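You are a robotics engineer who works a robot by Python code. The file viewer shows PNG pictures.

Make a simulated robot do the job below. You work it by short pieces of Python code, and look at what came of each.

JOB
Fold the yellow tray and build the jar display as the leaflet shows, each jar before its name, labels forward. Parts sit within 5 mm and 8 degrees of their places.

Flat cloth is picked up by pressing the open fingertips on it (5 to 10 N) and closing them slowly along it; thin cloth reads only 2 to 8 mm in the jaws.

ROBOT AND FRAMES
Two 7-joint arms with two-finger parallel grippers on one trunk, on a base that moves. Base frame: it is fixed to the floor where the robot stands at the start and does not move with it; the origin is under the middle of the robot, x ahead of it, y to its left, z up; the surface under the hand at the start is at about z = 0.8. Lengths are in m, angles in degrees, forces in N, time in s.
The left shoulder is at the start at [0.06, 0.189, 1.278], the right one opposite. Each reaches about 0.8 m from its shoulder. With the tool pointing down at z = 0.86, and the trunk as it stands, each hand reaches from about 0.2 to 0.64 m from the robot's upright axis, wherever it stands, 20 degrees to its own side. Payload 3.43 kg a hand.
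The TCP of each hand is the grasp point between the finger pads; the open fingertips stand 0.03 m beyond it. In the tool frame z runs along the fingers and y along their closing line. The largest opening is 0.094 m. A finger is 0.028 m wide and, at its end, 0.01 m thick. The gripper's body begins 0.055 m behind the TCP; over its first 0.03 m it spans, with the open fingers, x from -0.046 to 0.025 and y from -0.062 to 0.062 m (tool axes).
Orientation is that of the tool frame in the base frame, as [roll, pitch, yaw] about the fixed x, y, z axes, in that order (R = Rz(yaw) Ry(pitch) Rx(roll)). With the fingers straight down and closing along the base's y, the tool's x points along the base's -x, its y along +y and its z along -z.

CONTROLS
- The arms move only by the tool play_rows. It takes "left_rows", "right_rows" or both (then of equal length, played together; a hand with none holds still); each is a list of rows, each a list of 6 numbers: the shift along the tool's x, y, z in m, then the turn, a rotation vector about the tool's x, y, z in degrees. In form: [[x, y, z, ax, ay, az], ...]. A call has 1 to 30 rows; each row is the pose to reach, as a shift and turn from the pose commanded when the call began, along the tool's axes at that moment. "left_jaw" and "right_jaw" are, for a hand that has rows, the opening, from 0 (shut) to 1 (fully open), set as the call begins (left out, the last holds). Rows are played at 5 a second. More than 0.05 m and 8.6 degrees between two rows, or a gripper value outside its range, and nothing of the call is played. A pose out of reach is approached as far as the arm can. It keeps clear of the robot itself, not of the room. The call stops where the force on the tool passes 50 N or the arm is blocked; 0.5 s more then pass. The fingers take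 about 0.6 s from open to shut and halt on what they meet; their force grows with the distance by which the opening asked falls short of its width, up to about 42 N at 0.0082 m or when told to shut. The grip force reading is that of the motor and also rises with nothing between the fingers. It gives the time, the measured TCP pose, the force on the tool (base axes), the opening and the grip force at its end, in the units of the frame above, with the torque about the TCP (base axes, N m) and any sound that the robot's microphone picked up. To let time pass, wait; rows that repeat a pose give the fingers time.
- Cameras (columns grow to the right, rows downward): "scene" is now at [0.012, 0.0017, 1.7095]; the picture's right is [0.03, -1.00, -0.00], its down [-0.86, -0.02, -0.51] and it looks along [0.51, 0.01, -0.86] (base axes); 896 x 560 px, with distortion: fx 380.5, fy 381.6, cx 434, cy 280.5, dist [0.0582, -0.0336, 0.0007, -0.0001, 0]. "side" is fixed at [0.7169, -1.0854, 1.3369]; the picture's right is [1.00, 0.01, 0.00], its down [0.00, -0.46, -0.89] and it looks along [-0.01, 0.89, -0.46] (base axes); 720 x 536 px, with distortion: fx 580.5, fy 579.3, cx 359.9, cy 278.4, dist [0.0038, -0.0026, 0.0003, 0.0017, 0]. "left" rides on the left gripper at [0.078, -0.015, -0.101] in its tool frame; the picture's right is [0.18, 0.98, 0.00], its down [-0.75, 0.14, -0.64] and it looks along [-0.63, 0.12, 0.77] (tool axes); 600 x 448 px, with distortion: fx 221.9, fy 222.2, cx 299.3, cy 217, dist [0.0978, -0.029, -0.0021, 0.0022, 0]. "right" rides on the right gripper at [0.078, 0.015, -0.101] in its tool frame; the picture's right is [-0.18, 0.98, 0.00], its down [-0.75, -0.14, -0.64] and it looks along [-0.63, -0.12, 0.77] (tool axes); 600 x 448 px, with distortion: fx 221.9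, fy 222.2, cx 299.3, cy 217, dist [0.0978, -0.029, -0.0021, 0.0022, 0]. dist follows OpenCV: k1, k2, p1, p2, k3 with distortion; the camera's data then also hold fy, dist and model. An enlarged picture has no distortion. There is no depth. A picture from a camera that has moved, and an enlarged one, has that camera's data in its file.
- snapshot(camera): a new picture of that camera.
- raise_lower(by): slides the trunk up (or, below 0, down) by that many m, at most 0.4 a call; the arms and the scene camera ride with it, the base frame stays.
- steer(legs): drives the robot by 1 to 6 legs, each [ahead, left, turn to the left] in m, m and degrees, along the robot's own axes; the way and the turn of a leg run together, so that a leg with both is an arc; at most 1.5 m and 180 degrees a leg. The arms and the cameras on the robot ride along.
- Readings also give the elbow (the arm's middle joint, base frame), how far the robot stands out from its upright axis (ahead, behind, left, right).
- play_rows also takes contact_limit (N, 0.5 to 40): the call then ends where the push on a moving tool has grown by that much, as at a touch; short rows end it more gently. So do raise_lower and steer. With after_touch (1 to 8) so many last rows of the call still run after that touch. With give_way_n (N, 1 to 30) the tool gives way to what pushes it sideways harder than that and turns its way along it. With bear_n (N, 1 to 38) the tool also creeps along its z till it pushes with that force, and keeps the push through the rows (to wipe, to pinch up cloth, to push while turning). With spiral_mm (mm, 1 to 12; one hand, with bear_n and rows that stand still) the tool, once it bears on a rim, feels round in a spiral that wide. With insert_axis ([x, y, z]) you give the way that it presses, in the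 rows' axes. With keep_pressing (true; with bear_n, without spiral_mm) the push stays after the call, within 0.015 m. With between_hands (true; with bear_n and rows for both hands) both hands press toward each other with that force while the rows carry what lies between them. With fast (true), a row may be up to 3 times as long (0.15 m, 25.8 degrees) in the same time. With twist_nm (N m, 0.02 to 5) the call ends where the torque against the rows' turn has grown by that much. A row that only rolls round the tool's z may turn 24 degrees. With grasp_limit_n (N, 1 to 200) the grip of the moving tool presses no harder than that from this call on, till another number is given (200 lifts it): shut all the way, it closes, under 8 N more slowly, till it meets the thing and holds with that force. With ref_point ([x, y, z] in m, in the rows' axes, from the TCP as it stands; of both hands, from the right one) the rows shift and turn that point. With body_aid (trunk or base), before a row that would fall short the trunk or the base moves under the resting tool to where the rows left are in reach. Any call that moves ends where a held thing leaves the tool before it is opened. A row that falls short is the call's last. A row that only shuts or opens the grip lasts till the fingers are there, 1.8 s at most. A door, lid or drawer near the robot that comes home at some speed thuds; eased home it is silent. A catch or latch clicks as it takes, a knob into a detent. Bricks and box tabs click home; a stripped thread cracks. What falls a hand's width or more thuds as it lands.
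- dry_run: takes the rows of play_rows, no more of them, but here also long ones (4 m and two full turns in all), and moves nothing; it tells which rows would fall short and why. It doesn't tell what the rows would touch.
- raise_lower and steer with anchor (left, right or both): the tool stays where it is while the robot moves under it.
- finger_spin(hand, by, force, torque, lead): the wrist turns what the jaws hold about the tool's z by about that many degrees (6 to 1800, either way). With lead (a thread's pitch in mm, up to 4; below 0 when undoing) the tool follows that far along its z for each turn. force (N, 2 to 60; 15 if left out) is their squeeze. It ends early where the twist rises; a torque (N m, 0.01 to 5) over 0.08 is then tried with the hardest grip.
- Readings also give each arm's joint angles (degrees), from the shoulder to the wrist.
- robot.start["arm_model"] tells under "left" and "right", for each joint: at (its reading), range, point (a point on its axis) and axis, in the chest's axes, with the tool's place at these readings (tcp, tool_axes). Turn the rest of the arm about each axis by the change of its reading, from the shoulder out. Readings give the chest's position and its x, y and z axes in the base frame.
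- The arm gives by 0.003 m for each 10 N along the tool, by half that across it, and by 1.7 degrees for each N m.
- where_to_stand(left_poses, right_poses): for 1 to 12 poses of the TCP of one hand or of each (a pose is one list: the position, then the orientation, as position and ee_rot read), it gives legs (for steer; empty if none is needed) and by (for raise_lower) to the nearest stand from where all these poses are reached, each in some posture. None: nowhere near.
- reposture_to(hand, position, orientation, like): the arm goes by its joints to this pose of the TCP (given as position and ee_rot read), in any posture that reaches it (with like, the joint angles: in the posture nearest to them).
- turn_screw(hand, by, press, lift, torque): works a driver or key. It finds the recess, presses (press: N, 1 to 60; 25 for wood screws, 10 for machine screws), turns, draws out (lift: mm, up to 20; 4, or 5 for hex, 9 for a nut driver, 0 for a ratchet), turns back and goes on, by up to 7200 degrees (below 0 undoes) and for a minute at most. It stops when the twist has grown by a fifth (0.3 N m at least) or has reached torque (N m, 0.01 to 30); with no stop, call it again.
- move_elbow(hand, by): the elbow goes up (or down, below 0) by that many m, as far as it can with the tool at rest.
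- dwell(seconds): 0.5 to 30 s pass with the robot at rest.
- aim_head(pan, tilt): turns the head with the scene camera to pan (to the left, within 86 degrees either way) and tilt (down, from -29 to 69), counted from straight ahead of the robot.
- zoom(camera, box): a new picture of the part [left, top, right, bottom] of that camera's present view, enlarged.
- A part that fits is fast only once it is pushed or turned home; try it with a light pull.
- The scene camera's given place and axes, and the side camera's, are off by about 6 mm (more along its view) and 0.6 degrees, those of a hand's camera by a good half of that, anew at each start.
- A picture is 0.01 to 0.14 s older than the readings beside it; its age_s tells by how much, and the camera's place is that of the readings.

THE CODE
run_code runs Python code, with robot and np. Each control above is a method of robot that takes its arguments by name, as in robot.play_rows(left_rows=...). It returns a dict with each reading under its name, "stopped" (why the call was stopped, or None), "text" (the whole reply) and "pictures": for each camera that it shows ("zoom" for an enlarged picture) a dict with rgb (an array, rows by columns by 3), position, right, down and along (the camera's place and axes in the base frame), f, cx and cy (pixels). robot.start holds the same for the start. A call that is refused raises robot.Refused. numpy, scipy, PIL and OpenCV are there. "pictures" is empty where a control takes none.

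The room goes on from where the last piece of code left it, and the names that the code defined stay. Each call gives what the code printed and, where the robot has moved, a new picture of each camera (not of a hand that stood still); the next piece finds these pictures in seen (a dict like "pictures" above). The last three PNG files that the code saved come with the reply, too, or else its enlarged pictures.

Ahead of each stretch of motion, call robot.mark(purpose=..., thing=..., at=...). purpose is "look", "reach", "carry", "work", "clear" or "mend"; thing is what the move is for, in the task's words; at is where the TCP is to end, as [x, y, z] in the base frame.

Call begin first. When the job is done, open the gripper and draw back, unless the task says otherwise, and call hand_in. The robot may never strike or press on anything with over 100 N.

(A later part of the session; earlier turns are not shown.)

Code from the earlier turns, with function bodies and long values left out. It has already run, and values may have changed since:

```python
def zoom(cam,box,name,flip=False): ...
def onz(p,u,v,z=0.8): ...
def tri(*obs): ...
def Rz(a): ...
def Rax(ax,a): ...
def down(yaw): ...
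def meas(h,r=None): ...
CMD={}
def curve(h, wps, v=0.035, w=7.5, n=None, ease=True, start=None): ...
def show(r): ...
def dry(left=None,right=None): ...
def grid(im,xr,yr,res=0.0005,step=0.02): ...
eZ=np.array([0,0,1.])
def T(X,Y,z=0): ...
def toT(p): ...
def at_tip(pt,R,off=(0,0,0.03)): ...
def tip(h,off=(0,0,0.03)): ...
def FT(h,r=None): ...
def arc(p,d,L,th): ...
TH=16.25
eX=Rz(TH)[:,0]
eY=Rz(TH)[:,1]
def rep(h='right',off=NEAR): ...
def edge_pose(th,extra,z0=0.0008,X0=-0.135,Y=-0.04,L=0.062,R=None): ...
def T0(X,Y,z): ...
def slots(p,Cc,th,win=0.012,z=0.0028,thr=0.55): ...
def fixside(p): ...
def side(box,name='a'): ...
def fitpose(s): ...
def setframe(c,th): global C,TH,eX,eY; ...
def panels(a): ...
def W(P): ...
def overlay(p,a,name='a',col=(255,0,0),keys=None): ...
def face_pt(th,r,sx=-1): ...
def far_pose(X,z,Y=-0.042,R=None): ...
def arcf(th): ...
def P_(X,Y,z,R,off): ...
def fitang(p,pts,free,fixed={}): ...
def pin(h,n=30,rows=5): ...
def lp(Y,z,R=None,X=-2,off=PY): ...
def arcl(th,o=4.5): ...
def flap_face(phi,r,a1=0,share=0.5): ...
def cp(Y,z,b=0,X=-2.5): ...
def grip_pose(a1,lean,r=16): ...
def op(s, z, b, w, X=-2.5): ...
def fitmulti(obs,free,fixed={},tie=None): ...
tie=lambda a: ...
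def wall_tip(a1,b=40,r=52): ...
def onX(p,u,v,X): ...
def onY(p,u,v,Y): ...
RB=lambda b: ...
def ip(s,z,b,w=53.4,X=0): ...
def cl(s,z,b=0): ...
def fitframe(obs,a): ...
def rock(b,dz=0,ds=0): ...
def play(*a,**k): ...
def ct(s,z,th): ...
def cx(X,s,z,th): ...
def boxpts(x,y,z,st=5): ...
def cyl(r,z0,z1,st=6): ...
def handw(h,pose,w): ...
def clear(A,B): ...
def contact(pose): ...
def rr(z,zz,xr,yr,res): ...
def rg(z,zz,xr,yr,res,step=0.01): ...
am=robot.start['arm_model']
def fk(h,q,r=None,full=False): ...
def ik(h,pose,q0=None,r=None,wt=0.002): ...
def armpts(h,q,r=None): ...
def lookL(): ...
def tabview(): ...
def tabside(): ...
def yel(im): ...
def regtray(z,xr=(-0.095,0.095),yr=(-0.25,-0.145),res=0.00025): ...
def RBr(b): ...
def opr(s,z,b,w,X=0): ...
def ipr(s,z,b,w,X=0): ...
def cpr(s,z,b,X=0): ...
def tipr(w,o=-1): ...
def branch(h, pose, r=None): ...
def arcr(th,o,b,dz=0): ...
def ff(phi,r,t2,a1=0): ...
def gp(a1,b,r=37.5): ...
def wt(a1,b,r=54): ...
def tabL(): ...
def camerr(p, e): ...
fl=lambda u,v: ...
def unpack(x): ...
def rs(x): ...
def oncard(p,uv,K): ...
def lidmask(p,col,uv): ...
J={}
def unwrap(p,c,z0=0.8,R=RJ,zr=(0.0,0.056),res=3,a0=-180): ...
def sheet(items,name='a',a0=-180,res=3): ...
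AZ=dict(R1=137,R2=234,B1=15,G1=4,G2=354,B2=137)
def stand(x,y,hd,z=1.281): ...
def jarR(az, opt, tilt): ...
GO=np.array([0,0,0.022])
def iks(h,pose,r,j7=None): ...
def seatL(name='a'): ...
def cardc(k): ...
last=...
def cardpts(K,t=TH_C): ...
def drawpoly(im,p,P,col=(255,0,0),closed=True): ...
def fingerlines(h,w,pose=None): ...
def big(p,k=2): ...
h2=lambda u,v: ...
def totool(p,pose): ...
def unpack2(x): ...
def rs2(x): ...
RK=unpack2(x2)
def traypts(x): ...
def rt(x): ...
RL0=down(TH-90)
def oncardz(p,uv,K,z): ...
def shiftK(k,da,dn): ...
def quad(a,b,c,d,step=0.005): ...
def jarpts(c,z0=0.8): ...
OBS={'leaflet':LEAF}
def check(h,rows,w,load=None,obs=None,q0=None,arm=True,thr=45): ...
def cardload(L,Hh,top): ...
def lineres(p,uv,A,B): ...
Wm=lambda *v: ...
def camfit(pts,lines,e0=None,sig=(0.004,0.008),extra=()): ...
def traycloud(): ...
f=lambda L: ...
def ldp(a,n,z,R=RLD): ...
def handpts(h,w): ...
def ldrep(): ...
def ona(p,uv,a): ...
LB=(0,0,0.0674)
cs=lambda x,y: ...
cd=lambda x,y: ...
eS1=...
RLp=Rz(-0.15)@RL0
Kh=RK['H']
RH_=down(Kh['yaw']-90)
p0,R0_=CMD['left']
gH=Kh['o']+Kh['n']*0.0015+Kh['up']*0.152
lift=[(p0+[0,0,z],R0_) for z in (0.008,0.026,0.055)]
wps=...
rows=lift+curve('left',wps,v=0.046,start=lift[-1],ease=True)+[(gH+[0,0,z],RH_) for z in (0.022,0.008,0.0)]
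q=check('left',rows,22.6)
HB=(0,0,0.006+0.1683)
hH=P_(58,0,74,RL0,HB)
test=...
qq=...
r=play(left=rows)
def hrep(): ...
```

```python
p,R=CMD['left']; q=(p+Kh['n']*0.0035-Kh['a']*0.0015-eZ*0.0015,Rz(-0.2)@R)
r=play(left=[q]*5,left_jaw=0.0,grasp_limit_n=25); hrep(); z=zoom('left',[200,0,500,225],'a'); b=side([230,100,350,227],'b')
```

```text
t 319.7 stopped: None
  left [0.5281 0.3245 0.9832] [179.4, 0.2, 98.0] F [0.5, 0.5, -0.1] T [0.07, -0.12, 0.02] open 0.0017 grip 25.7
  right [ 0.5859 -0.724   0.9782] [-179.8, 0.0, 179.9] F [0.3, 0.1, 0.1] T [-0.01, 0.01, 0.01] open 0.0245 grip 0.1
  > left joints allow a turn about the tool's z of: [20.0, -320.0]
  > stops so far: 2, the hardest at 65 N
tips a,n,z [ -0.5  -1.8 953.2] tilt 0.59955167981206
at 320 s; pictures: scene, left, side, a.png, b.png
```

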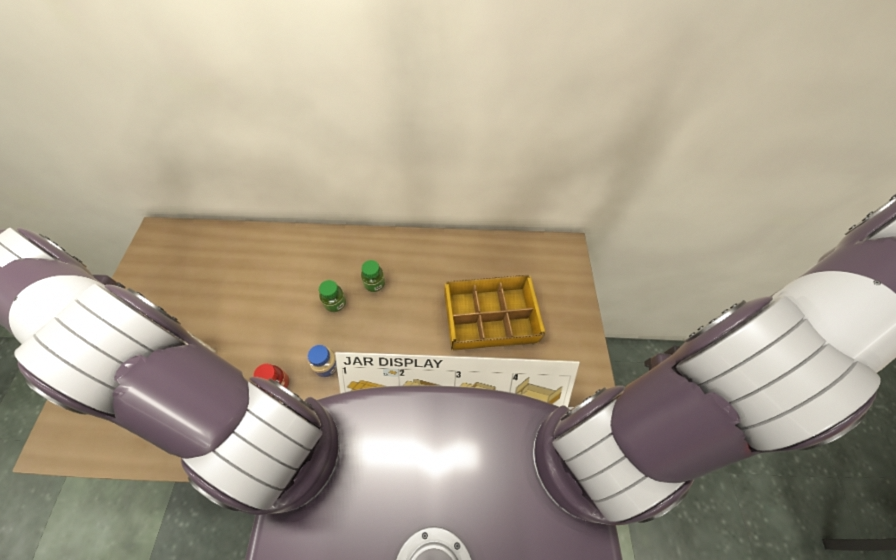

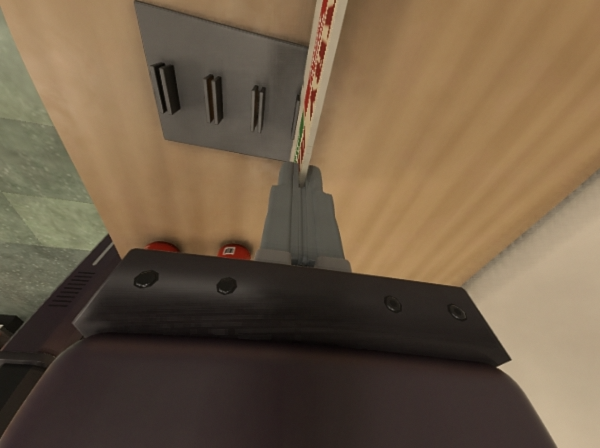

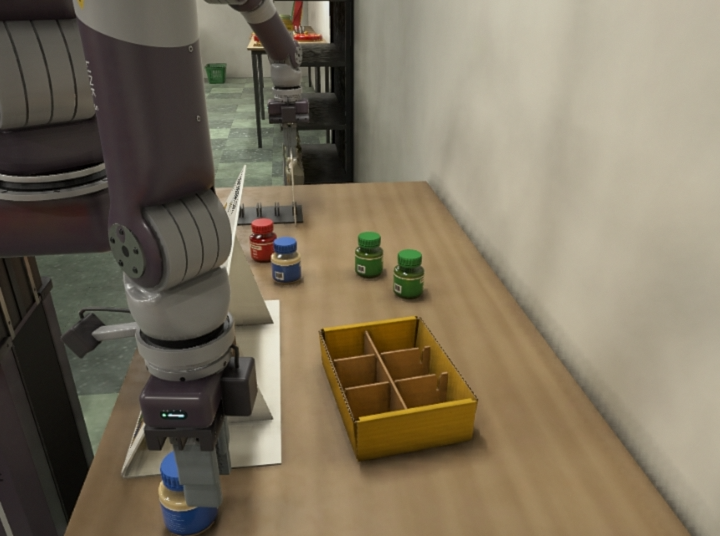

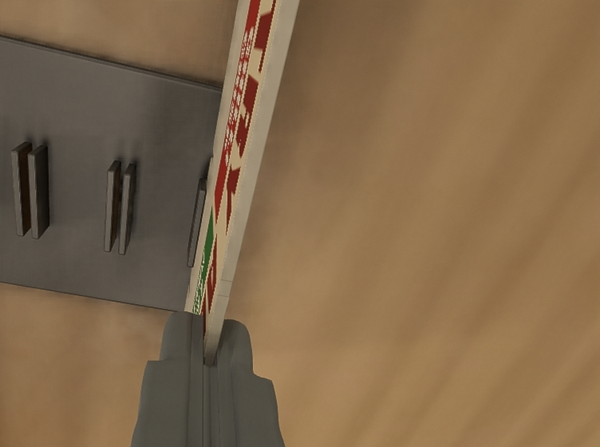

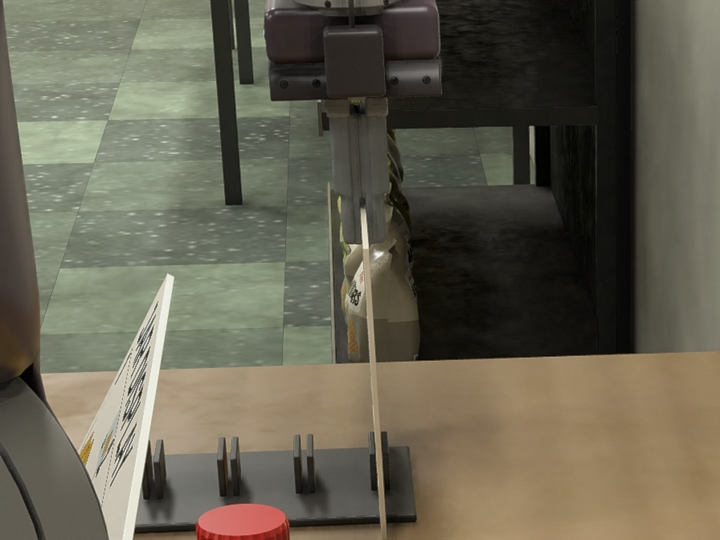

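```python
OBS.pop('H',None); HB=(0,0,0.1739)
p0,R0_=CMD['left']
lift=[(p0+[0,0,z]-Kh['n']*z*0.008,R0_) for z in (0.005,0.015,0.03)]
hH=P_(58.3,0.8,74,RLp,HB)
wps=[(p0+[0.001,-0.008,0.055],R0_),(p0+[0.008,-0.05,0.092],RH_),(np.array([0.565,0.16,1.09]),down(-80)),(np.array([0.635,0.01,1.09]),down(-78)),(np.array([0.735,-0.18,1.085]),down(-76)),(hH[0]+0.06*eY+[0,0,0.02],RLp),hH]
rows=lift+curve('left',wps,v=0.042,start=lift[-1])
print(len(rows)); check('left',rows,3,cardload(0.1956,0.1683,0.0056)); dry(left=rows)
```

```text
24
{('load', 'G1'): (np.float64(34.3), 15), ('load', 'D1'): (np.float64(18.5), 23), ('load', 'tray'): (np.float64(8.9), 23), ('load', 'D2'): (np.float64(18.4), 23)}
q end [-36.8  52.1  17.9  57.   -0.   53.  -46.4   0. ] max err 0.0 j7 range -151 -46 j6 max 53
every row is in reach
at 320 s; pictures: scene, side
```

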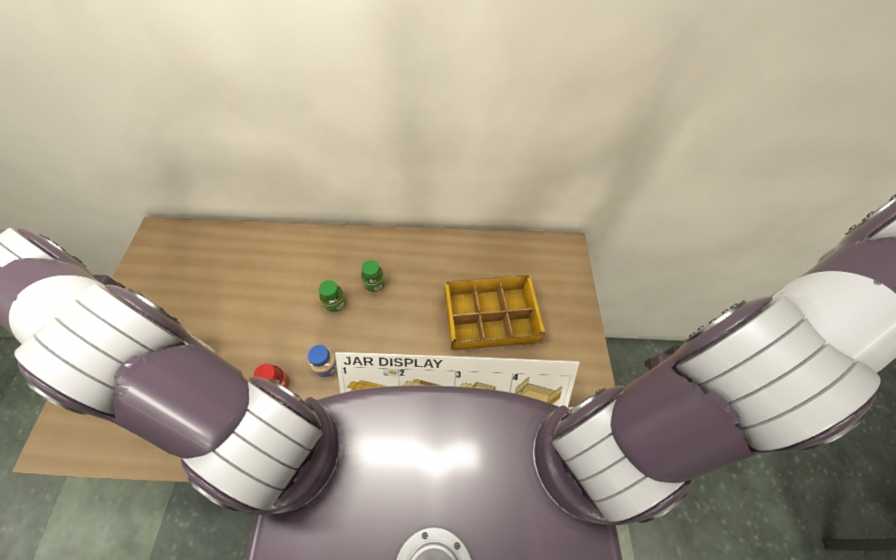

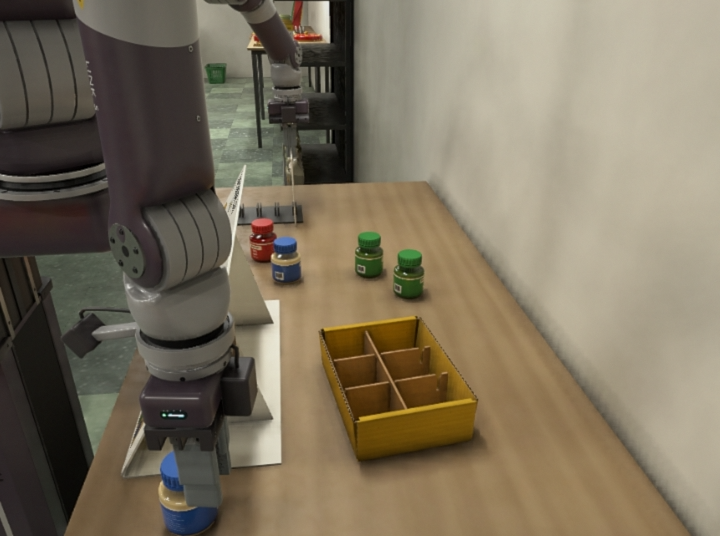

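```python
robot.mark(purpose='carry',thing='header',at=[float(x) for x in P_(58,0,2.8,RLp,HB)[0]])
r=play(left=lift,contact_limit=10)
if r['stopped'] is None:
    r=play(left=rows[3:]); rep('left',HB)
    a=side([310,200,520,440],'a'); zs=zoom('scene',[430,220,570,360],'b'); za=zoom('left',[150,0,450,225],'c')
```

```text
t 321.3 stopped: None
  left [0.5277 0.3225 1.0138] [179.6, 0.2, 98.0] F [-0.3, -0.4, 0.3] T [-0.03, 0.01, -0.01] open 0.0017 grip 25.5
  right [ 0.5858 -0.7241  0.9782] [-179.9, 0.0, 179.9] F [0.1, 0.2, 0.4] T [0.01, 0.01, 0.0] open 0.0245 grip 0.0
  > left joints allow a turn about the tool's z of: [20.0, -320.0]
  > stops so far: 2, the hardest at 65 N
t 326.7 stopped: None
  left [ 0.807  -0.3994  1.0508] [179.8, -0.1, 105.4] F [-0.1, -0.2, -0.9] T [-0.01, 0.04, -0.03] open 0.0017 grip 26.2
  right [ 0.5862 -0.7241  0.9788] [-180.0, 0.0, 179.9] F [-0.3, 1.0, -0.1] T [0.02, 0.02, -0.04] open 0.0245 grip 0.0
  > left joints allow a turn about the tool's z of: [120.0, -210.0]
  > stops so far: 2, the hardest at 65 N
None tip [56.969   0.0042 76.9013] cmd [58.3  0.8 74. ] F [-0.1508 -0.1651 -0.9   ] T [-0.01, 0.04, -0.03] other F [-0.0157  1.0439 -0.1   ]
at 327 s; pictures: scene, left, side, a.png, b.png, c.png
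```

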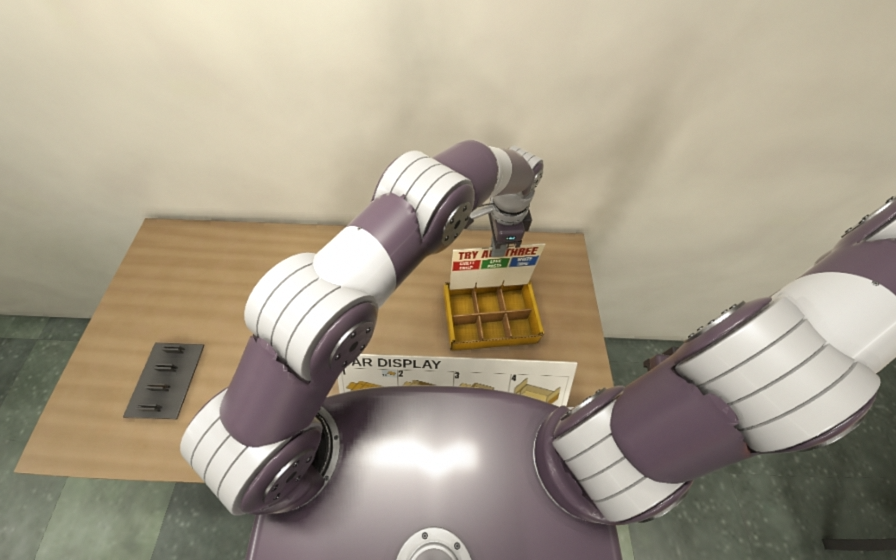

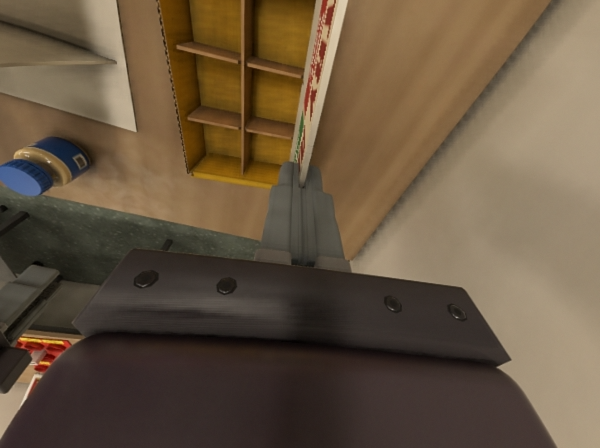

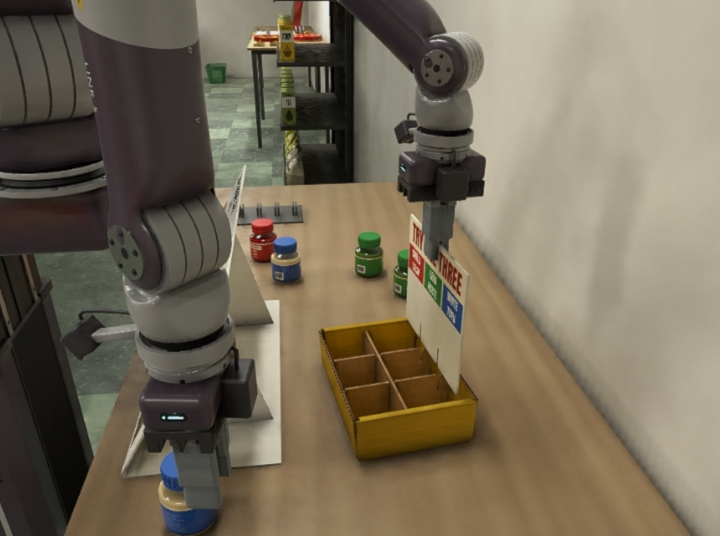

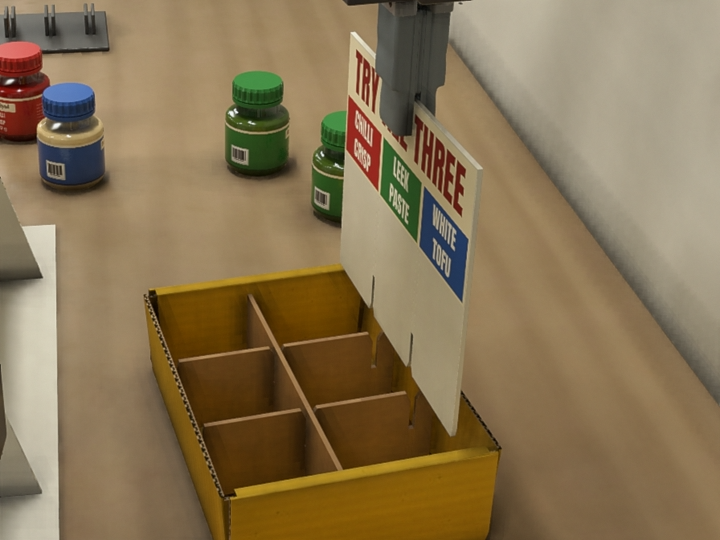

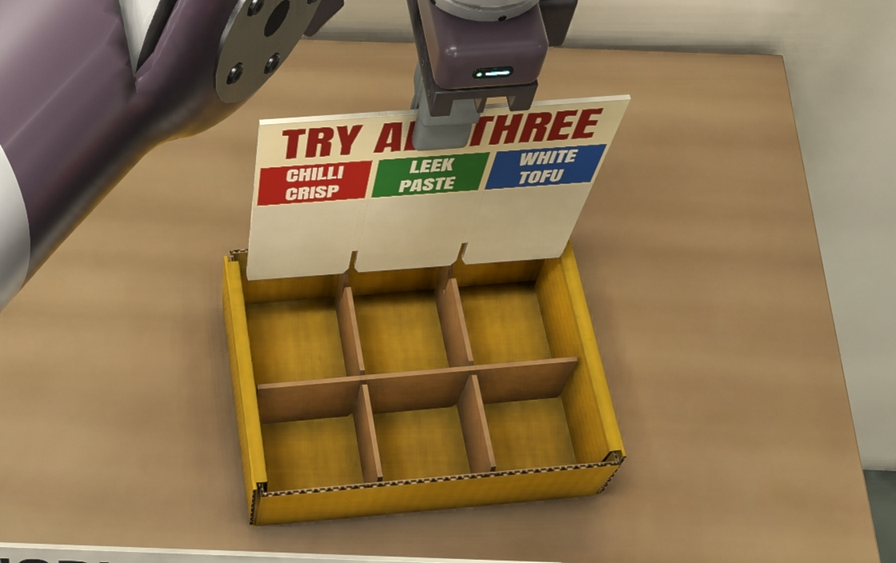

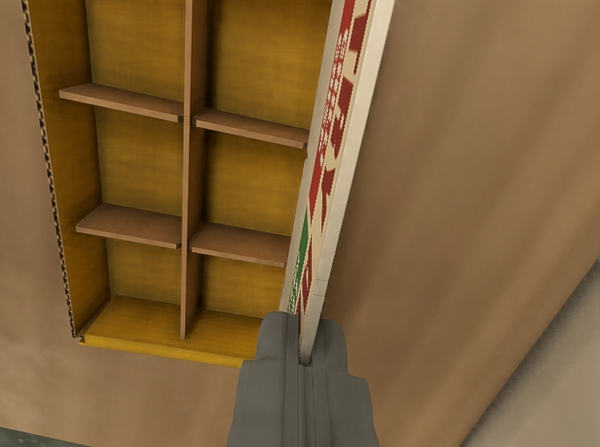

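```python
zs=zoom('scene',[440,272,545,338],'b'); a=side([370,305,490,415],'a')
```

```text
at 327 s; pictures: b.png, a.png
```

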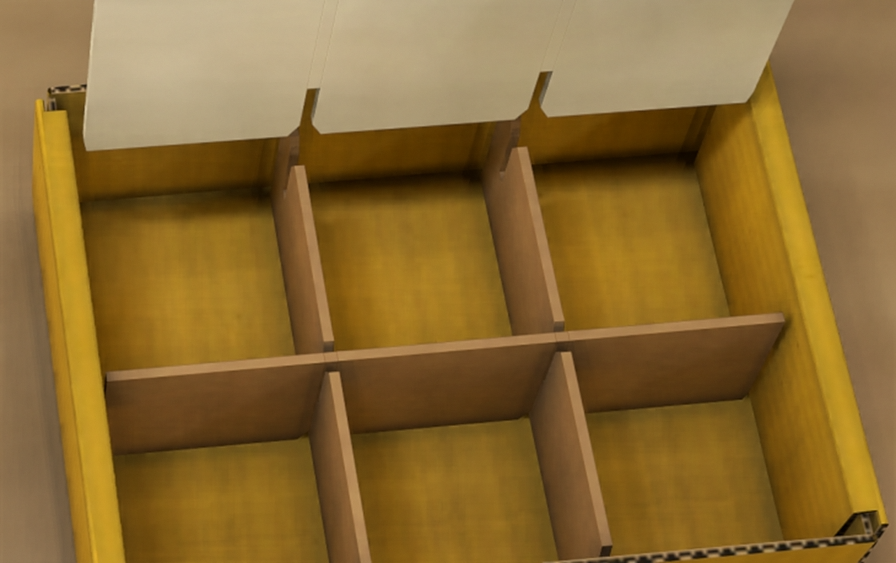

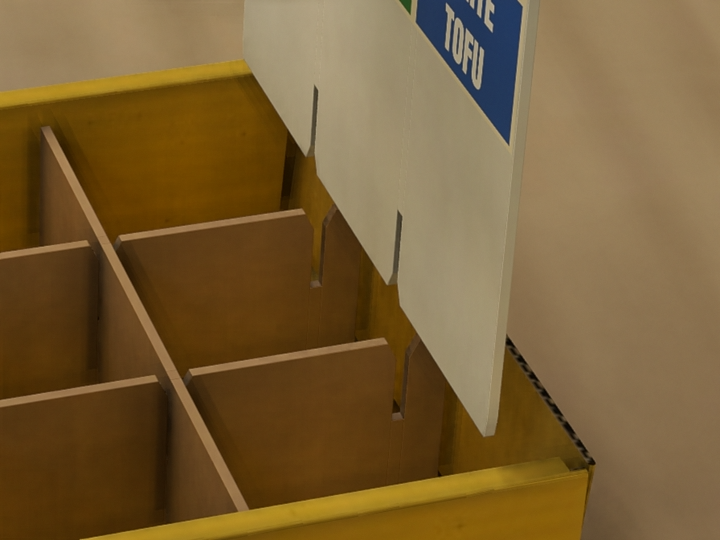

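```python
G=[((299,166),(304,211)),((520,148),(386,341)),((107,376),(46,127)),((328,342),(120,238)),((559,323),(191,372))]
pts=[]
for s,d in G:
    X=toT(onz(a,*d,0.8556))*1000; pts.append((zs,s,tuple(X))); print(np.round(X,1))
eS2=camfit(pts,[],e0=eS1); S_=camerr(zs,eS2)
for nm,s,d in [('D1 rear',*G[0]),('D2 rear',*G[1]),('left slot top',(313,89),(316,87)),('right slot top',(546,72),(399,212)),('right bottom',(746,102),(482,436)),('left bottom',(86,151),(245,59))]:
    X,e=tri((S_,*s),(a,*d)); print(nm,np.round(toT(X)*1000,1),e)
for nm,uv,Y in [('D1 slot2',(316,287),31.9),('D2 slot2',(397,419),-34.3)]: print(nm,np.round(toT(onY(a,*uv,Y/1000))*1000,1))
```

```text
[54.1 34.8 55.6]
[ 53.9 -32.3  55.6]
[-8.3 99.9 55.6]
[-3.6 35.1 55.6]
[ -3.4 -31.9  55.6]
e [-2.4 -1.9 -4. ] [-0.61  0.15  0.07] res [ 0.1  0.2  2.6 -0.1 -0.9  0.9 -0.4  0.3 -1.4 -1.2]
D1 rear [54.1 34.8 55.6] [0.0, 0.0]
D2 rear [ 54.2 -31.6  55.1] [0.0, 0.0]
left slot top [55.6 34.7 99.1] [0.0001, 0.0001]
right slot top [ 54.8 -32.5  98.9] [0.0002, 0.0002]
right bottom [ 54.2 -96.5  71.4] [0.0003, 0.0003]
left bottom [56.8 98.7 71.4] [0.0, 0.0]
D1 slot2 [58.3 31.9 29.1]
D2 slot2 [ 58.2 -34.3  29. ]
at 327 s; pictures: none, as the robot has not moved
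```

```python
RLh2=Rz(0.6)@RLp
rows=[P_(59.6,1.0,z,RLh2,HB) for z in (72,67,62,57,52,47,43)]
r=play(left=rows,contact_limit=2.5); rep('left',HB)
zs=zoom('scene',[440,272,545,338],'b'); a=side([370,305,490,415],'a')
```

```text
t 328.4 stopped: None
  left [ 0.8077 -0.3993  1.0192] [179.9, -0.2, 106.2] F [0.9, 0.7, 0.0] T [0.02, -0.01, 0.03] open 0.0017 grip 25.4
  right [ 0.5864 -0.7242  0.9787] [-180.0, 0.0, 179.9] F [-0.1, -0.6, -0.2] T [0.0, -0.01, -0.01] open 0.0245 grip 0.0
  > left joints allow a turn about the tool's z of: [120.0, -210.0]
  > stops so far: 2, the hardest at 65 N
None tip [57.3601  0.2194 45.3013] cmd [59.6  1.  43. ] F [1.0569 0.4278 0.    ] T [0.02, -0.01, 0.03] other F [-0.26   -0.5499 -0.2   ]
at 328 s; pictures: scene, left, side, b.png, a.png
```

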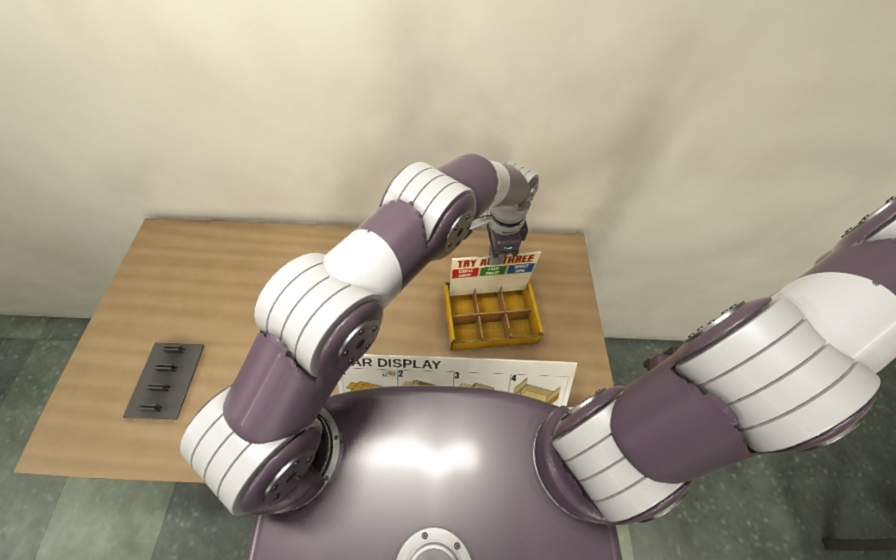

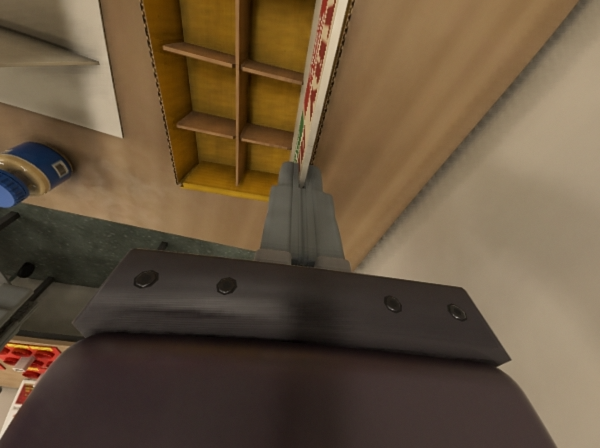

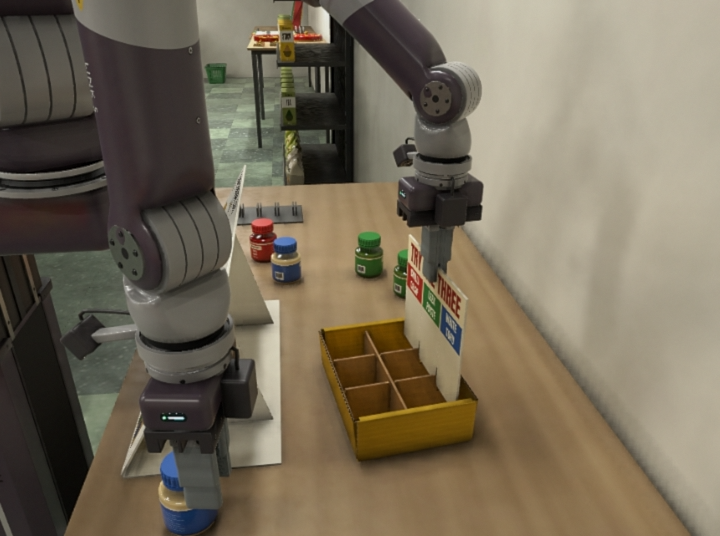

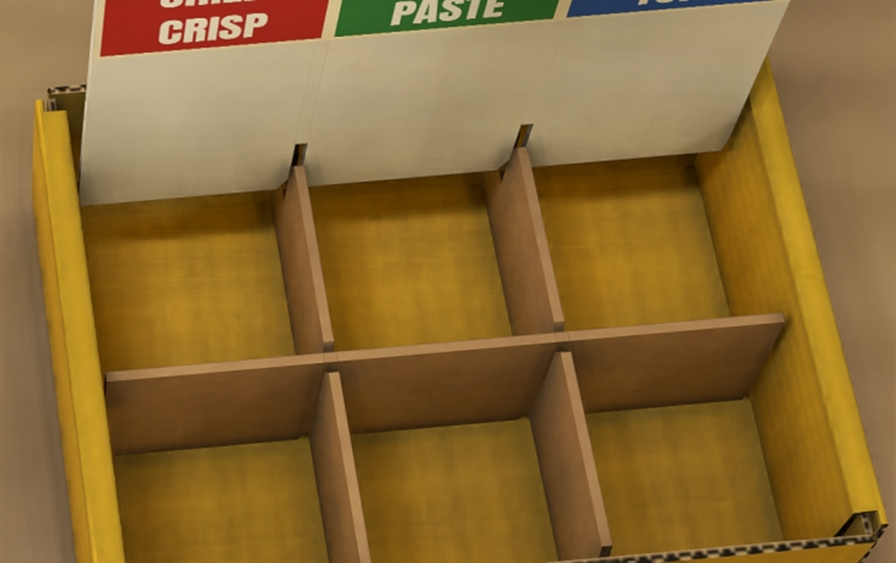

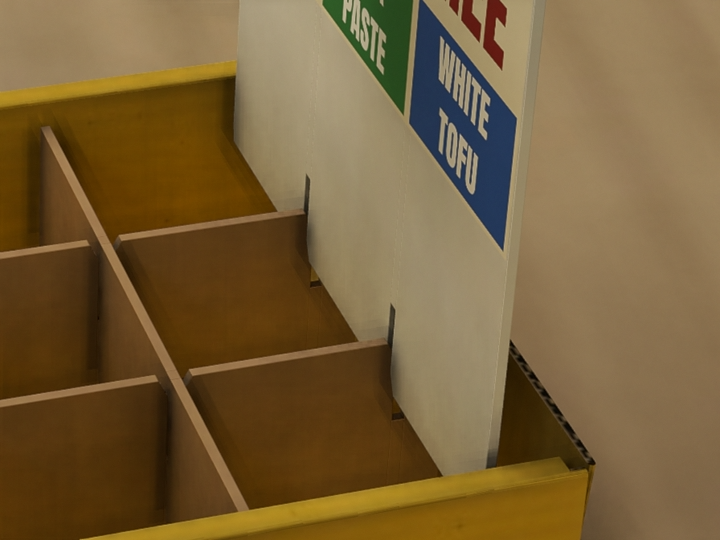

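```python
S_=camerr(zs,eS2); off=[]
for nm,s,d in [('left slot top',(301,144),(307,175)),('right slot top',(526,125),(392,305))]:
    X,e=tri((S_,*s),(a,*d)); print(nm,np.round(toT(X)*1000,1),e); off.append(toT(X)*1000)
m=np.mean(off,0); dx=float(np.clip(58.25-1.35-m[0],-1.5,1.5)); dy=float(np.clip(1.4-m[1],-1,1)); print(dx,dy)
rows=[P_(59.6+dx,1.0+dy,z,RLh2,HB) for z in (39,34,29,24,19,14,10,7,5,3,1,-1)]
r=play(left=rows,contact_limit=4); rep('left',HB)
zs=zoom('scene',[440,262,545,348],'b'); a=side([310,250,510,470],'a')
```

```text
left slot top [54.7 35.2 68.2] [0.0001, 0.0001]
right slot top [ 55.1 -31.8  67.4] [0.0001, 0.0001]
1.5 -0.31067474743613355
t 331.3 stopped: stopped in row 12 (left hand): the force on the tool changed by as much as was asked; the commanded pose now lies on the row's line, as far along as the tool got
  left [ 0.8101 -0.3981  0.9804] [179.8, 0.2, 106.3] F [0.4, 0.7, 0.2] T [-0.06, -0.01, 0.02] open 0.0017 grip 26.1
  right [ 0.5864 -0.7242  0.9787] [-180.0, 0.0, 179.9] F [-0.2, -1.0, 0.4] T [-0.04, 0.01, 0.0] open 0.0245 grip 0.1
  > left joints allow a turn about the tool's z of: [120.0, -210.0]
  > stops so far: 2, the hardest at 65 N
  > stopped in row 12 (left hand): the force on the tool changed by as much as was asked; the commanded pose now lies on the row's line, as far along as the tool got
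stopped in row 12 (left hand): the force on the tool changed by as much as was asked; the commanded pose now lies on the row's line, as far along as the tool got tip [60.3087 -0.4923  6.5021] cmd [60.3087 -0.4923  6.5021] F [0.5759 0.5642 0.2   ] T [-0.06, -0.01, 0.02] other F [-0.4654 -0.9074  0.4   ]
at 331 s; pictures: scene, left, side, b.png, a.png
```

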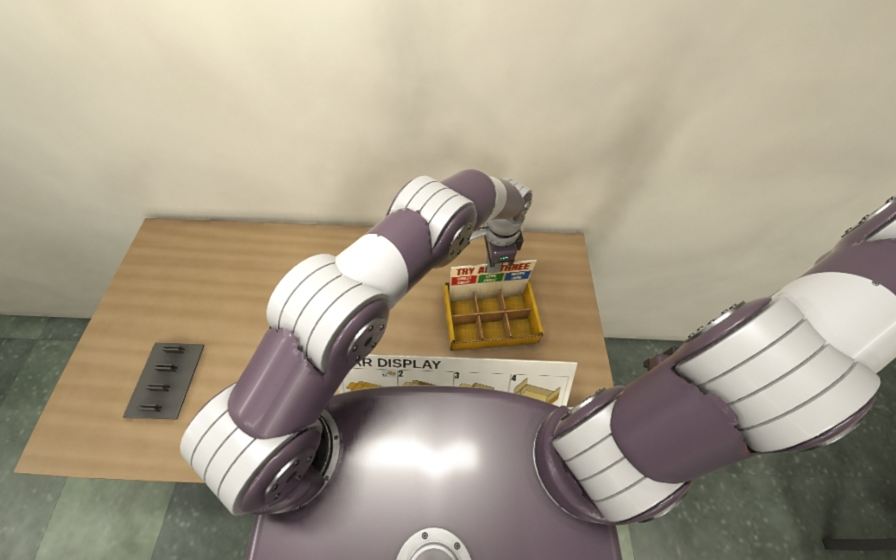

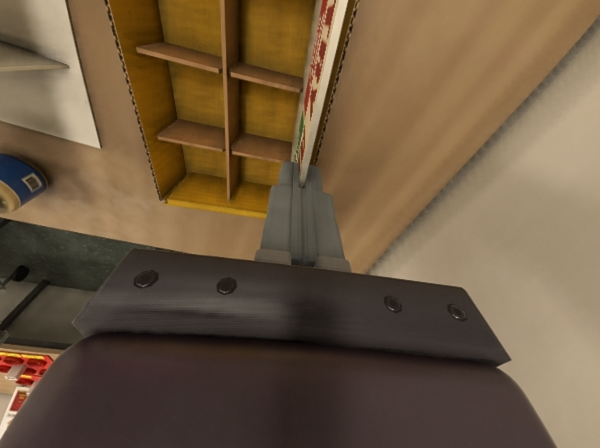

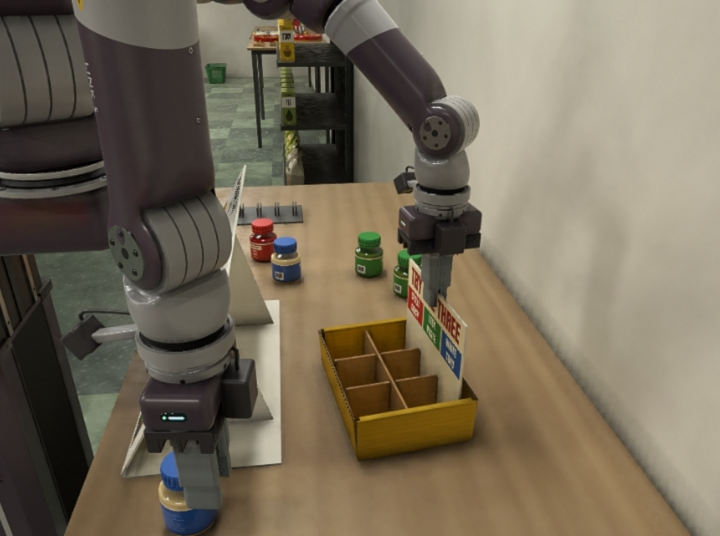

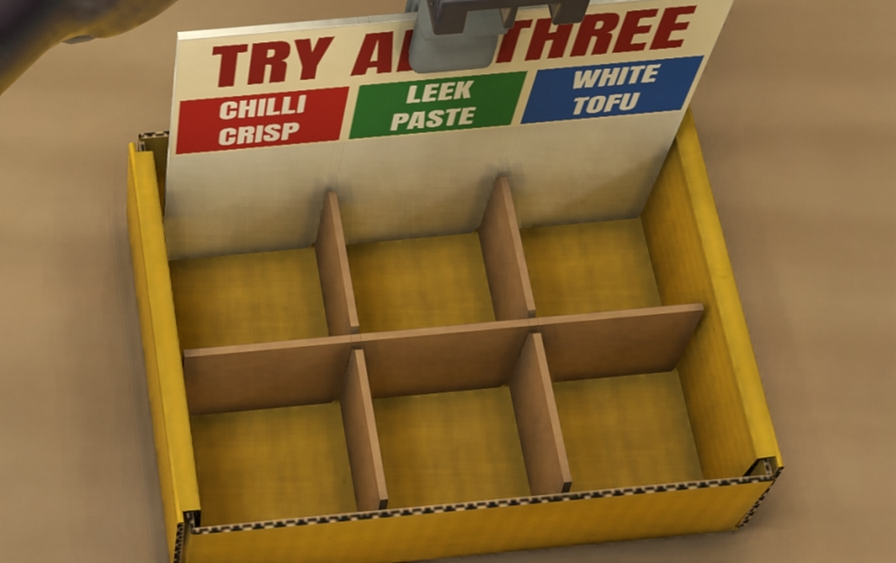

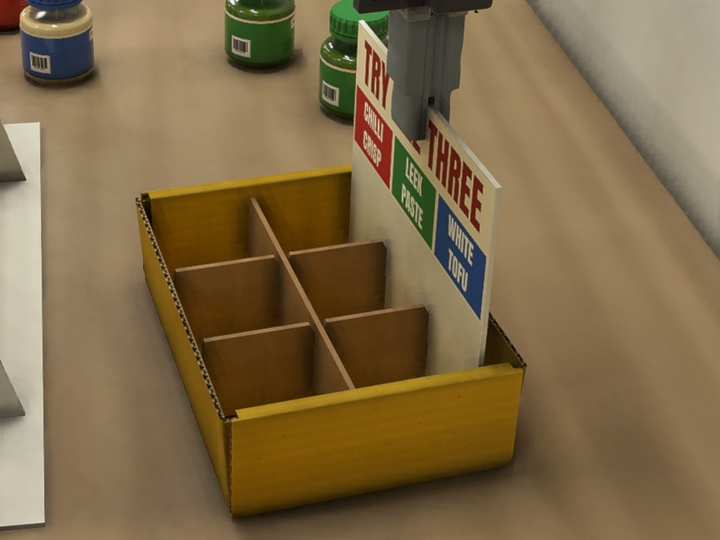

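```python
OBS['H']=W(quad([57,-97.8,2.8],[57,97.8,2.8],[57,97.8,171.1],[57,-97.8,171.1],2)/1000)
OBS['LD']=W(quad([-7.7,-97.6,2.8],[-7.7,97.6,2.8],[-7.7,97.6,55.4],[-7.7,-97.6,55.4],3)/1000)
print(GO)
def jR(az,opt,tilt):
    R=down(az+{'A':-180,'B':0,'C':-90,'D':90}[opt]); return Rax(Rz(az)[:,1],tilt)@R
def jpose(c,az,opt,tilt):
    R=jR(az,opt,tilt); return (np.array(c)-eZ*0.008-R@np.array(GO),R)
CELL={'R':66.9,'G':0.3,'B':-66.3}; ROW={'back':25.4,'front':-41.0}
PLAN={'G2':('left','B',8,'back'),'B1':('left','B',8,'back'),'R2':('left','A',18,'back'),'G1':('left','B',0,'front'),'R1':('left','A',0,'front'),'B2':('right','C',0,'front')}
def cellc(k,dz=0,dx=0,dy=0): return T((ROW[PLAN[k][3]]+dx)/1000,(CELL[k[0]]+dy)/1000,(2.8+85.3+dz)/1000)
ob=dict(OBS)
for k,(h,opt,tilt,row) in PLAN.items():
    print('---',k); ob.pop(k)
    pk=jpose(J[k],AZ[k],opt,tilt); q,e=iks(h,pk,last); check(h,[pk],61,obs=ob,q0=q,thr=35)
    pl=jpose(cellc(k),TH+180,opt,tilt); q,e=iks(h,pl,last); check(h,[jpose(cellc(k,70),TH+180,opt,tilt),pl],54,obs=ob,q0=q,thr=20)
    ob['in '+k]=jarpts(cellc(k),0.8028)
```

```text
[0.    0.    0.022]
--- G2
{}
q end [ -2.6  66.   23.8  54.8  -2.4  43.2 -10.6   0. ] max err 0.0 j7 range -11 -11 j6 max 43
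{('hand', 'D1'): (np.float64(14.8), 1), ('hand', 'D2'): (np.float64(14.7), 1), ('hand', 'H'): (np.float64(16.6), 0), ('arm', 'H'): (np.float64(18.8), 1)}
q end [ -42.1   62.2   28.    56.1  -12.4   28.9 -120.4    0. ] max err 0.0 j7 range -122 -120 j6 max 33
--- B1
{}
q end [ 17.3  30.9  59.4  90.7 -12.1   7.    0.8   0. ] max err 0.0 j7 range 1 1 j6 max 7
{('hand', 'tray'): (np.float64(5.1), 1), ('hand', 'D2'): (np.float64(14.8), 1), ('hand', 'H'): (np.float64(16.6), 0), ('hand', 'in G2'): (np.float64(7.2), 1), ('arm', 'H'): (np.float64(18.8), 1)}
q end [ -46.9   76.7   14.9   42.6   -9.7   41.3 -119.2    0. ] max err 0.0 j7 range -120 -119 j6 max 44
--- R2
{}
q end [ 45.3  29.2  66.  101.4  -0.3 -34.6  -0.    0. ] max err 0.0 j7 range 0 0 j6 max 35
{('hand', 'D1'): (np.float64(12.7), 1), ('hand', 'tray'): (np.float64(3.3), 1), ('hand', 'H'): (np.float64(11.7), 1), ('hand', 'in G2'): (np.float64(6.2), 1)}
q end [-40.   39.7  65.7  46.6 -40.9  20.1  84.6   0. ] max err 0.0 j7 range 78 85 j6 max 23
--- G1
{}
q end [ 11.9  49.3  38.2  73.    0.3  19.4 -17.1   0. ] max err 0.0 j7 range -17 -17 j6 max 19
{('hand', 'D1'): (np.float64(16.5), 1), ('hand', 'D2'): (np.float64(16.5), 1)}
q end [ -45.4   57.8   30.3   62.7    0.1   29.  -127.8    0. ] max err 0.0 j7 range -128 -128 j6 max 33
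--- R1
{}
q end [  70.6   29.4   62.2  107.1   -0.2  -18.7 -122.4    0. ] max err 0.0 j7 range -122 -122 j6 max 19
{('hand', 'D1'): (np.float64(16.6), 1), ('hand', 'tray'): (np.float64(6.9), 1), ('hand', 'in G1'): (np.float64(7.3), 1)}
q end [-39.7  49.2  37.7  73.2   0.2  19.9  46.4   0. ] max err 0.0 j7 range 46 46 j6 max 25
--- B2
{('hand', 'leaflet'): (np.float64(21.9), 0), ('arm', 'leaflet'): (np.float64(18.5), 0)}
q end [ 49.7  28.6  64.8 109.6   0.1 -23.1 -87.8   0. ] max err 0.0 j7 range -88 -88 j6 max 23
{('hand', 'tray'): (np.float64(8.4), 1), ('hand', 'LD'): (np.float64(16.8), 1), ('hand', 'in B1'): (np.float64(7.1), 1)}
q end [  2.3  39.2  46.6  87.3  -0.8   6.9 -98.4   0. ] max err 0.0 j7 range -99 -98 j6 max 13
at 331 s; pictures: none, as the robot has not moved
```

```python
def jpose(c,az,opt,tilt,d=0.007):
    R=jR(az,opt,tilt); return (np.array(c)-eZ*d-R@np.array(GO),R)
CMD['left']=P_(61.1,0.7,4.0,RLh2,HB)
p0,R0_=CMD['left']
robot.mark(purpose='clear',thing='header',at=[float(x) for x in p0+[0,0,0.045]])
r=play(left=[CMD['left']],left_jaw=0.66,quiet=True); print(r['left_opening'])
k='G2'; pk=jpose(J[k],AZ[k],'B',8)
lift=[(p0+[0,0,z],R0_) for z in (0.012,0.032)]
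wps=[(p0+eY*0.03+[0,0,0.05],R0_),(p0+eY*0.15+eX*0.025+[0,0,0.035],down(-48)),(pk[0]+[0,-0.012,0.062],Rz(-5)@pk[1]),(pk[0]+[0,0,0.035],pk[1])]
rows=lift+curve('left',wps,v=0.04,start=lift[-1],ease=True)+[(pk[0]+[0,0,z],pk[1]) for z in (0.018,0.006,0.0)]
ob=dict(OBS); print(len(rows)); check('left',rows,62,obs=ob); dry(left=rows)
a=side([310,230,510,470],'a')
```

```text
0.0622
17
{('hand', 'G2'): (np.float64(8.6), 16), ('hand', 'H'): (np.float64(18.0), 5)}
q end [ -2.5  63.7  29.5  50.   -2.3  44.6 -10.7   0. ] max err 0.0 j7 range -48 -11 j6 max 51
every row is in reach
at 332 s; pictures: scene, left, side, a.png
```

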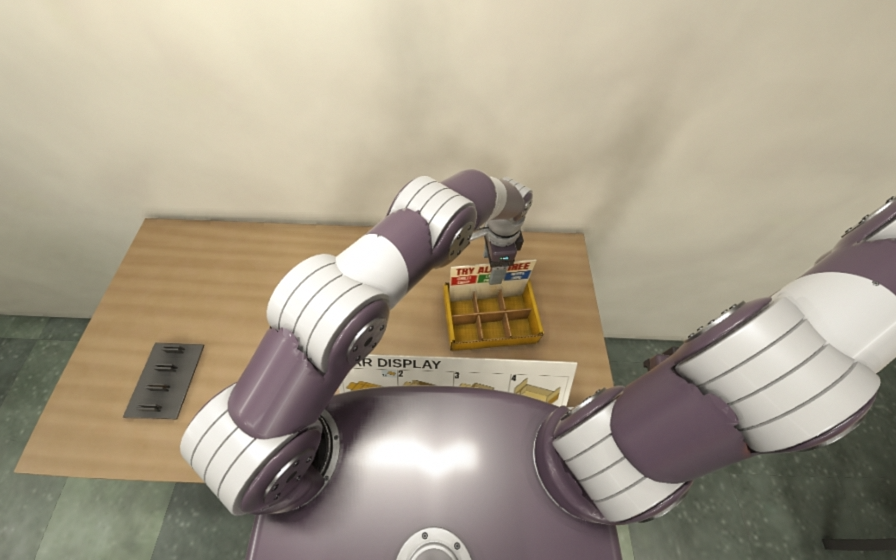

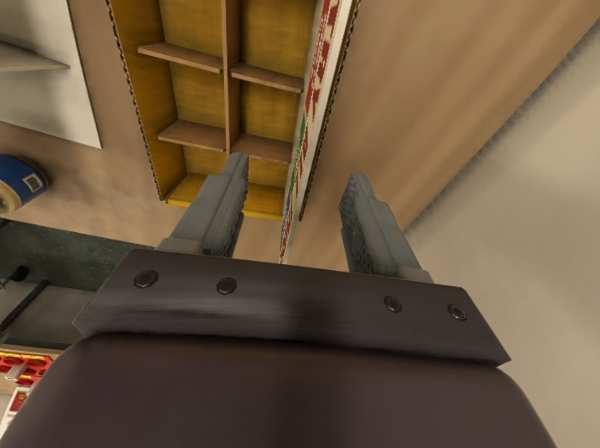

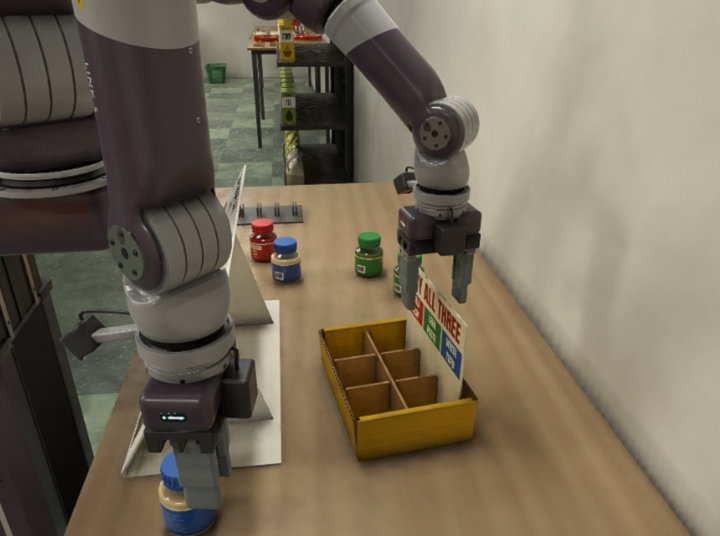

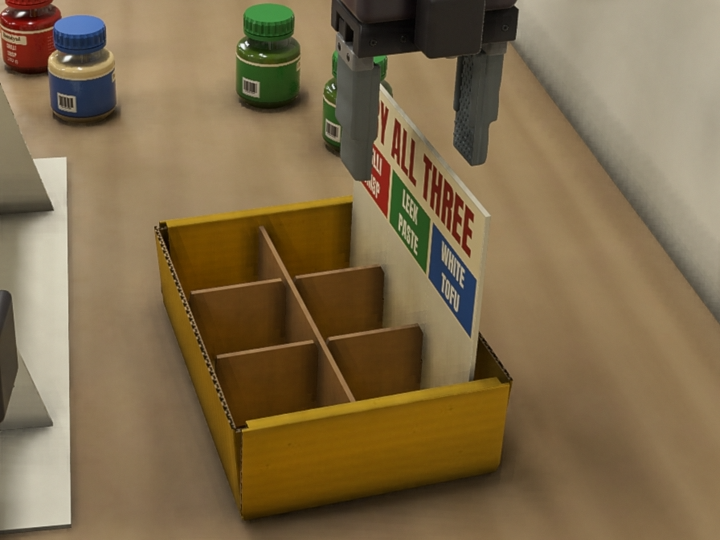

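```python
robot.mark(purpose='reach',thing='green leek paste jar',at=[float(x) for x in pk[0]])
r=play(left=rows); print(meas('left')[0]-pk[0])
za=zoom('left',[170,30,430,260],'a'); zs=zoom('scene',[430,240,560,360],'b'); a=side([340,210,460,310],'c')
```

```text
t 335.8 stopped: None
  left [ 0.8019 -0.0971  0.9047] [179.9, -7.5, 174.0] F [-0.5, 0.7, 0.3] T [0.0, -0.02, 0.0] open 0.0622 grip 0.0
  right [ 0.5861 -0.7239  0.9786] [-179.9, 0.0, 179.9] F [-0.2, 0.0, -0.1] T [0.0, 0.03, 0.0] open 0.0245 grip 0.1
  > left joints allow a turn about the tool's z of: [160.0, -180.0]
  > stops so far: 2, the hardest at 65 N
[-0.0016 -0.0004  0.0046]
at 336 s; pictures: scene, left, side, a.png, b.png, c.png
```

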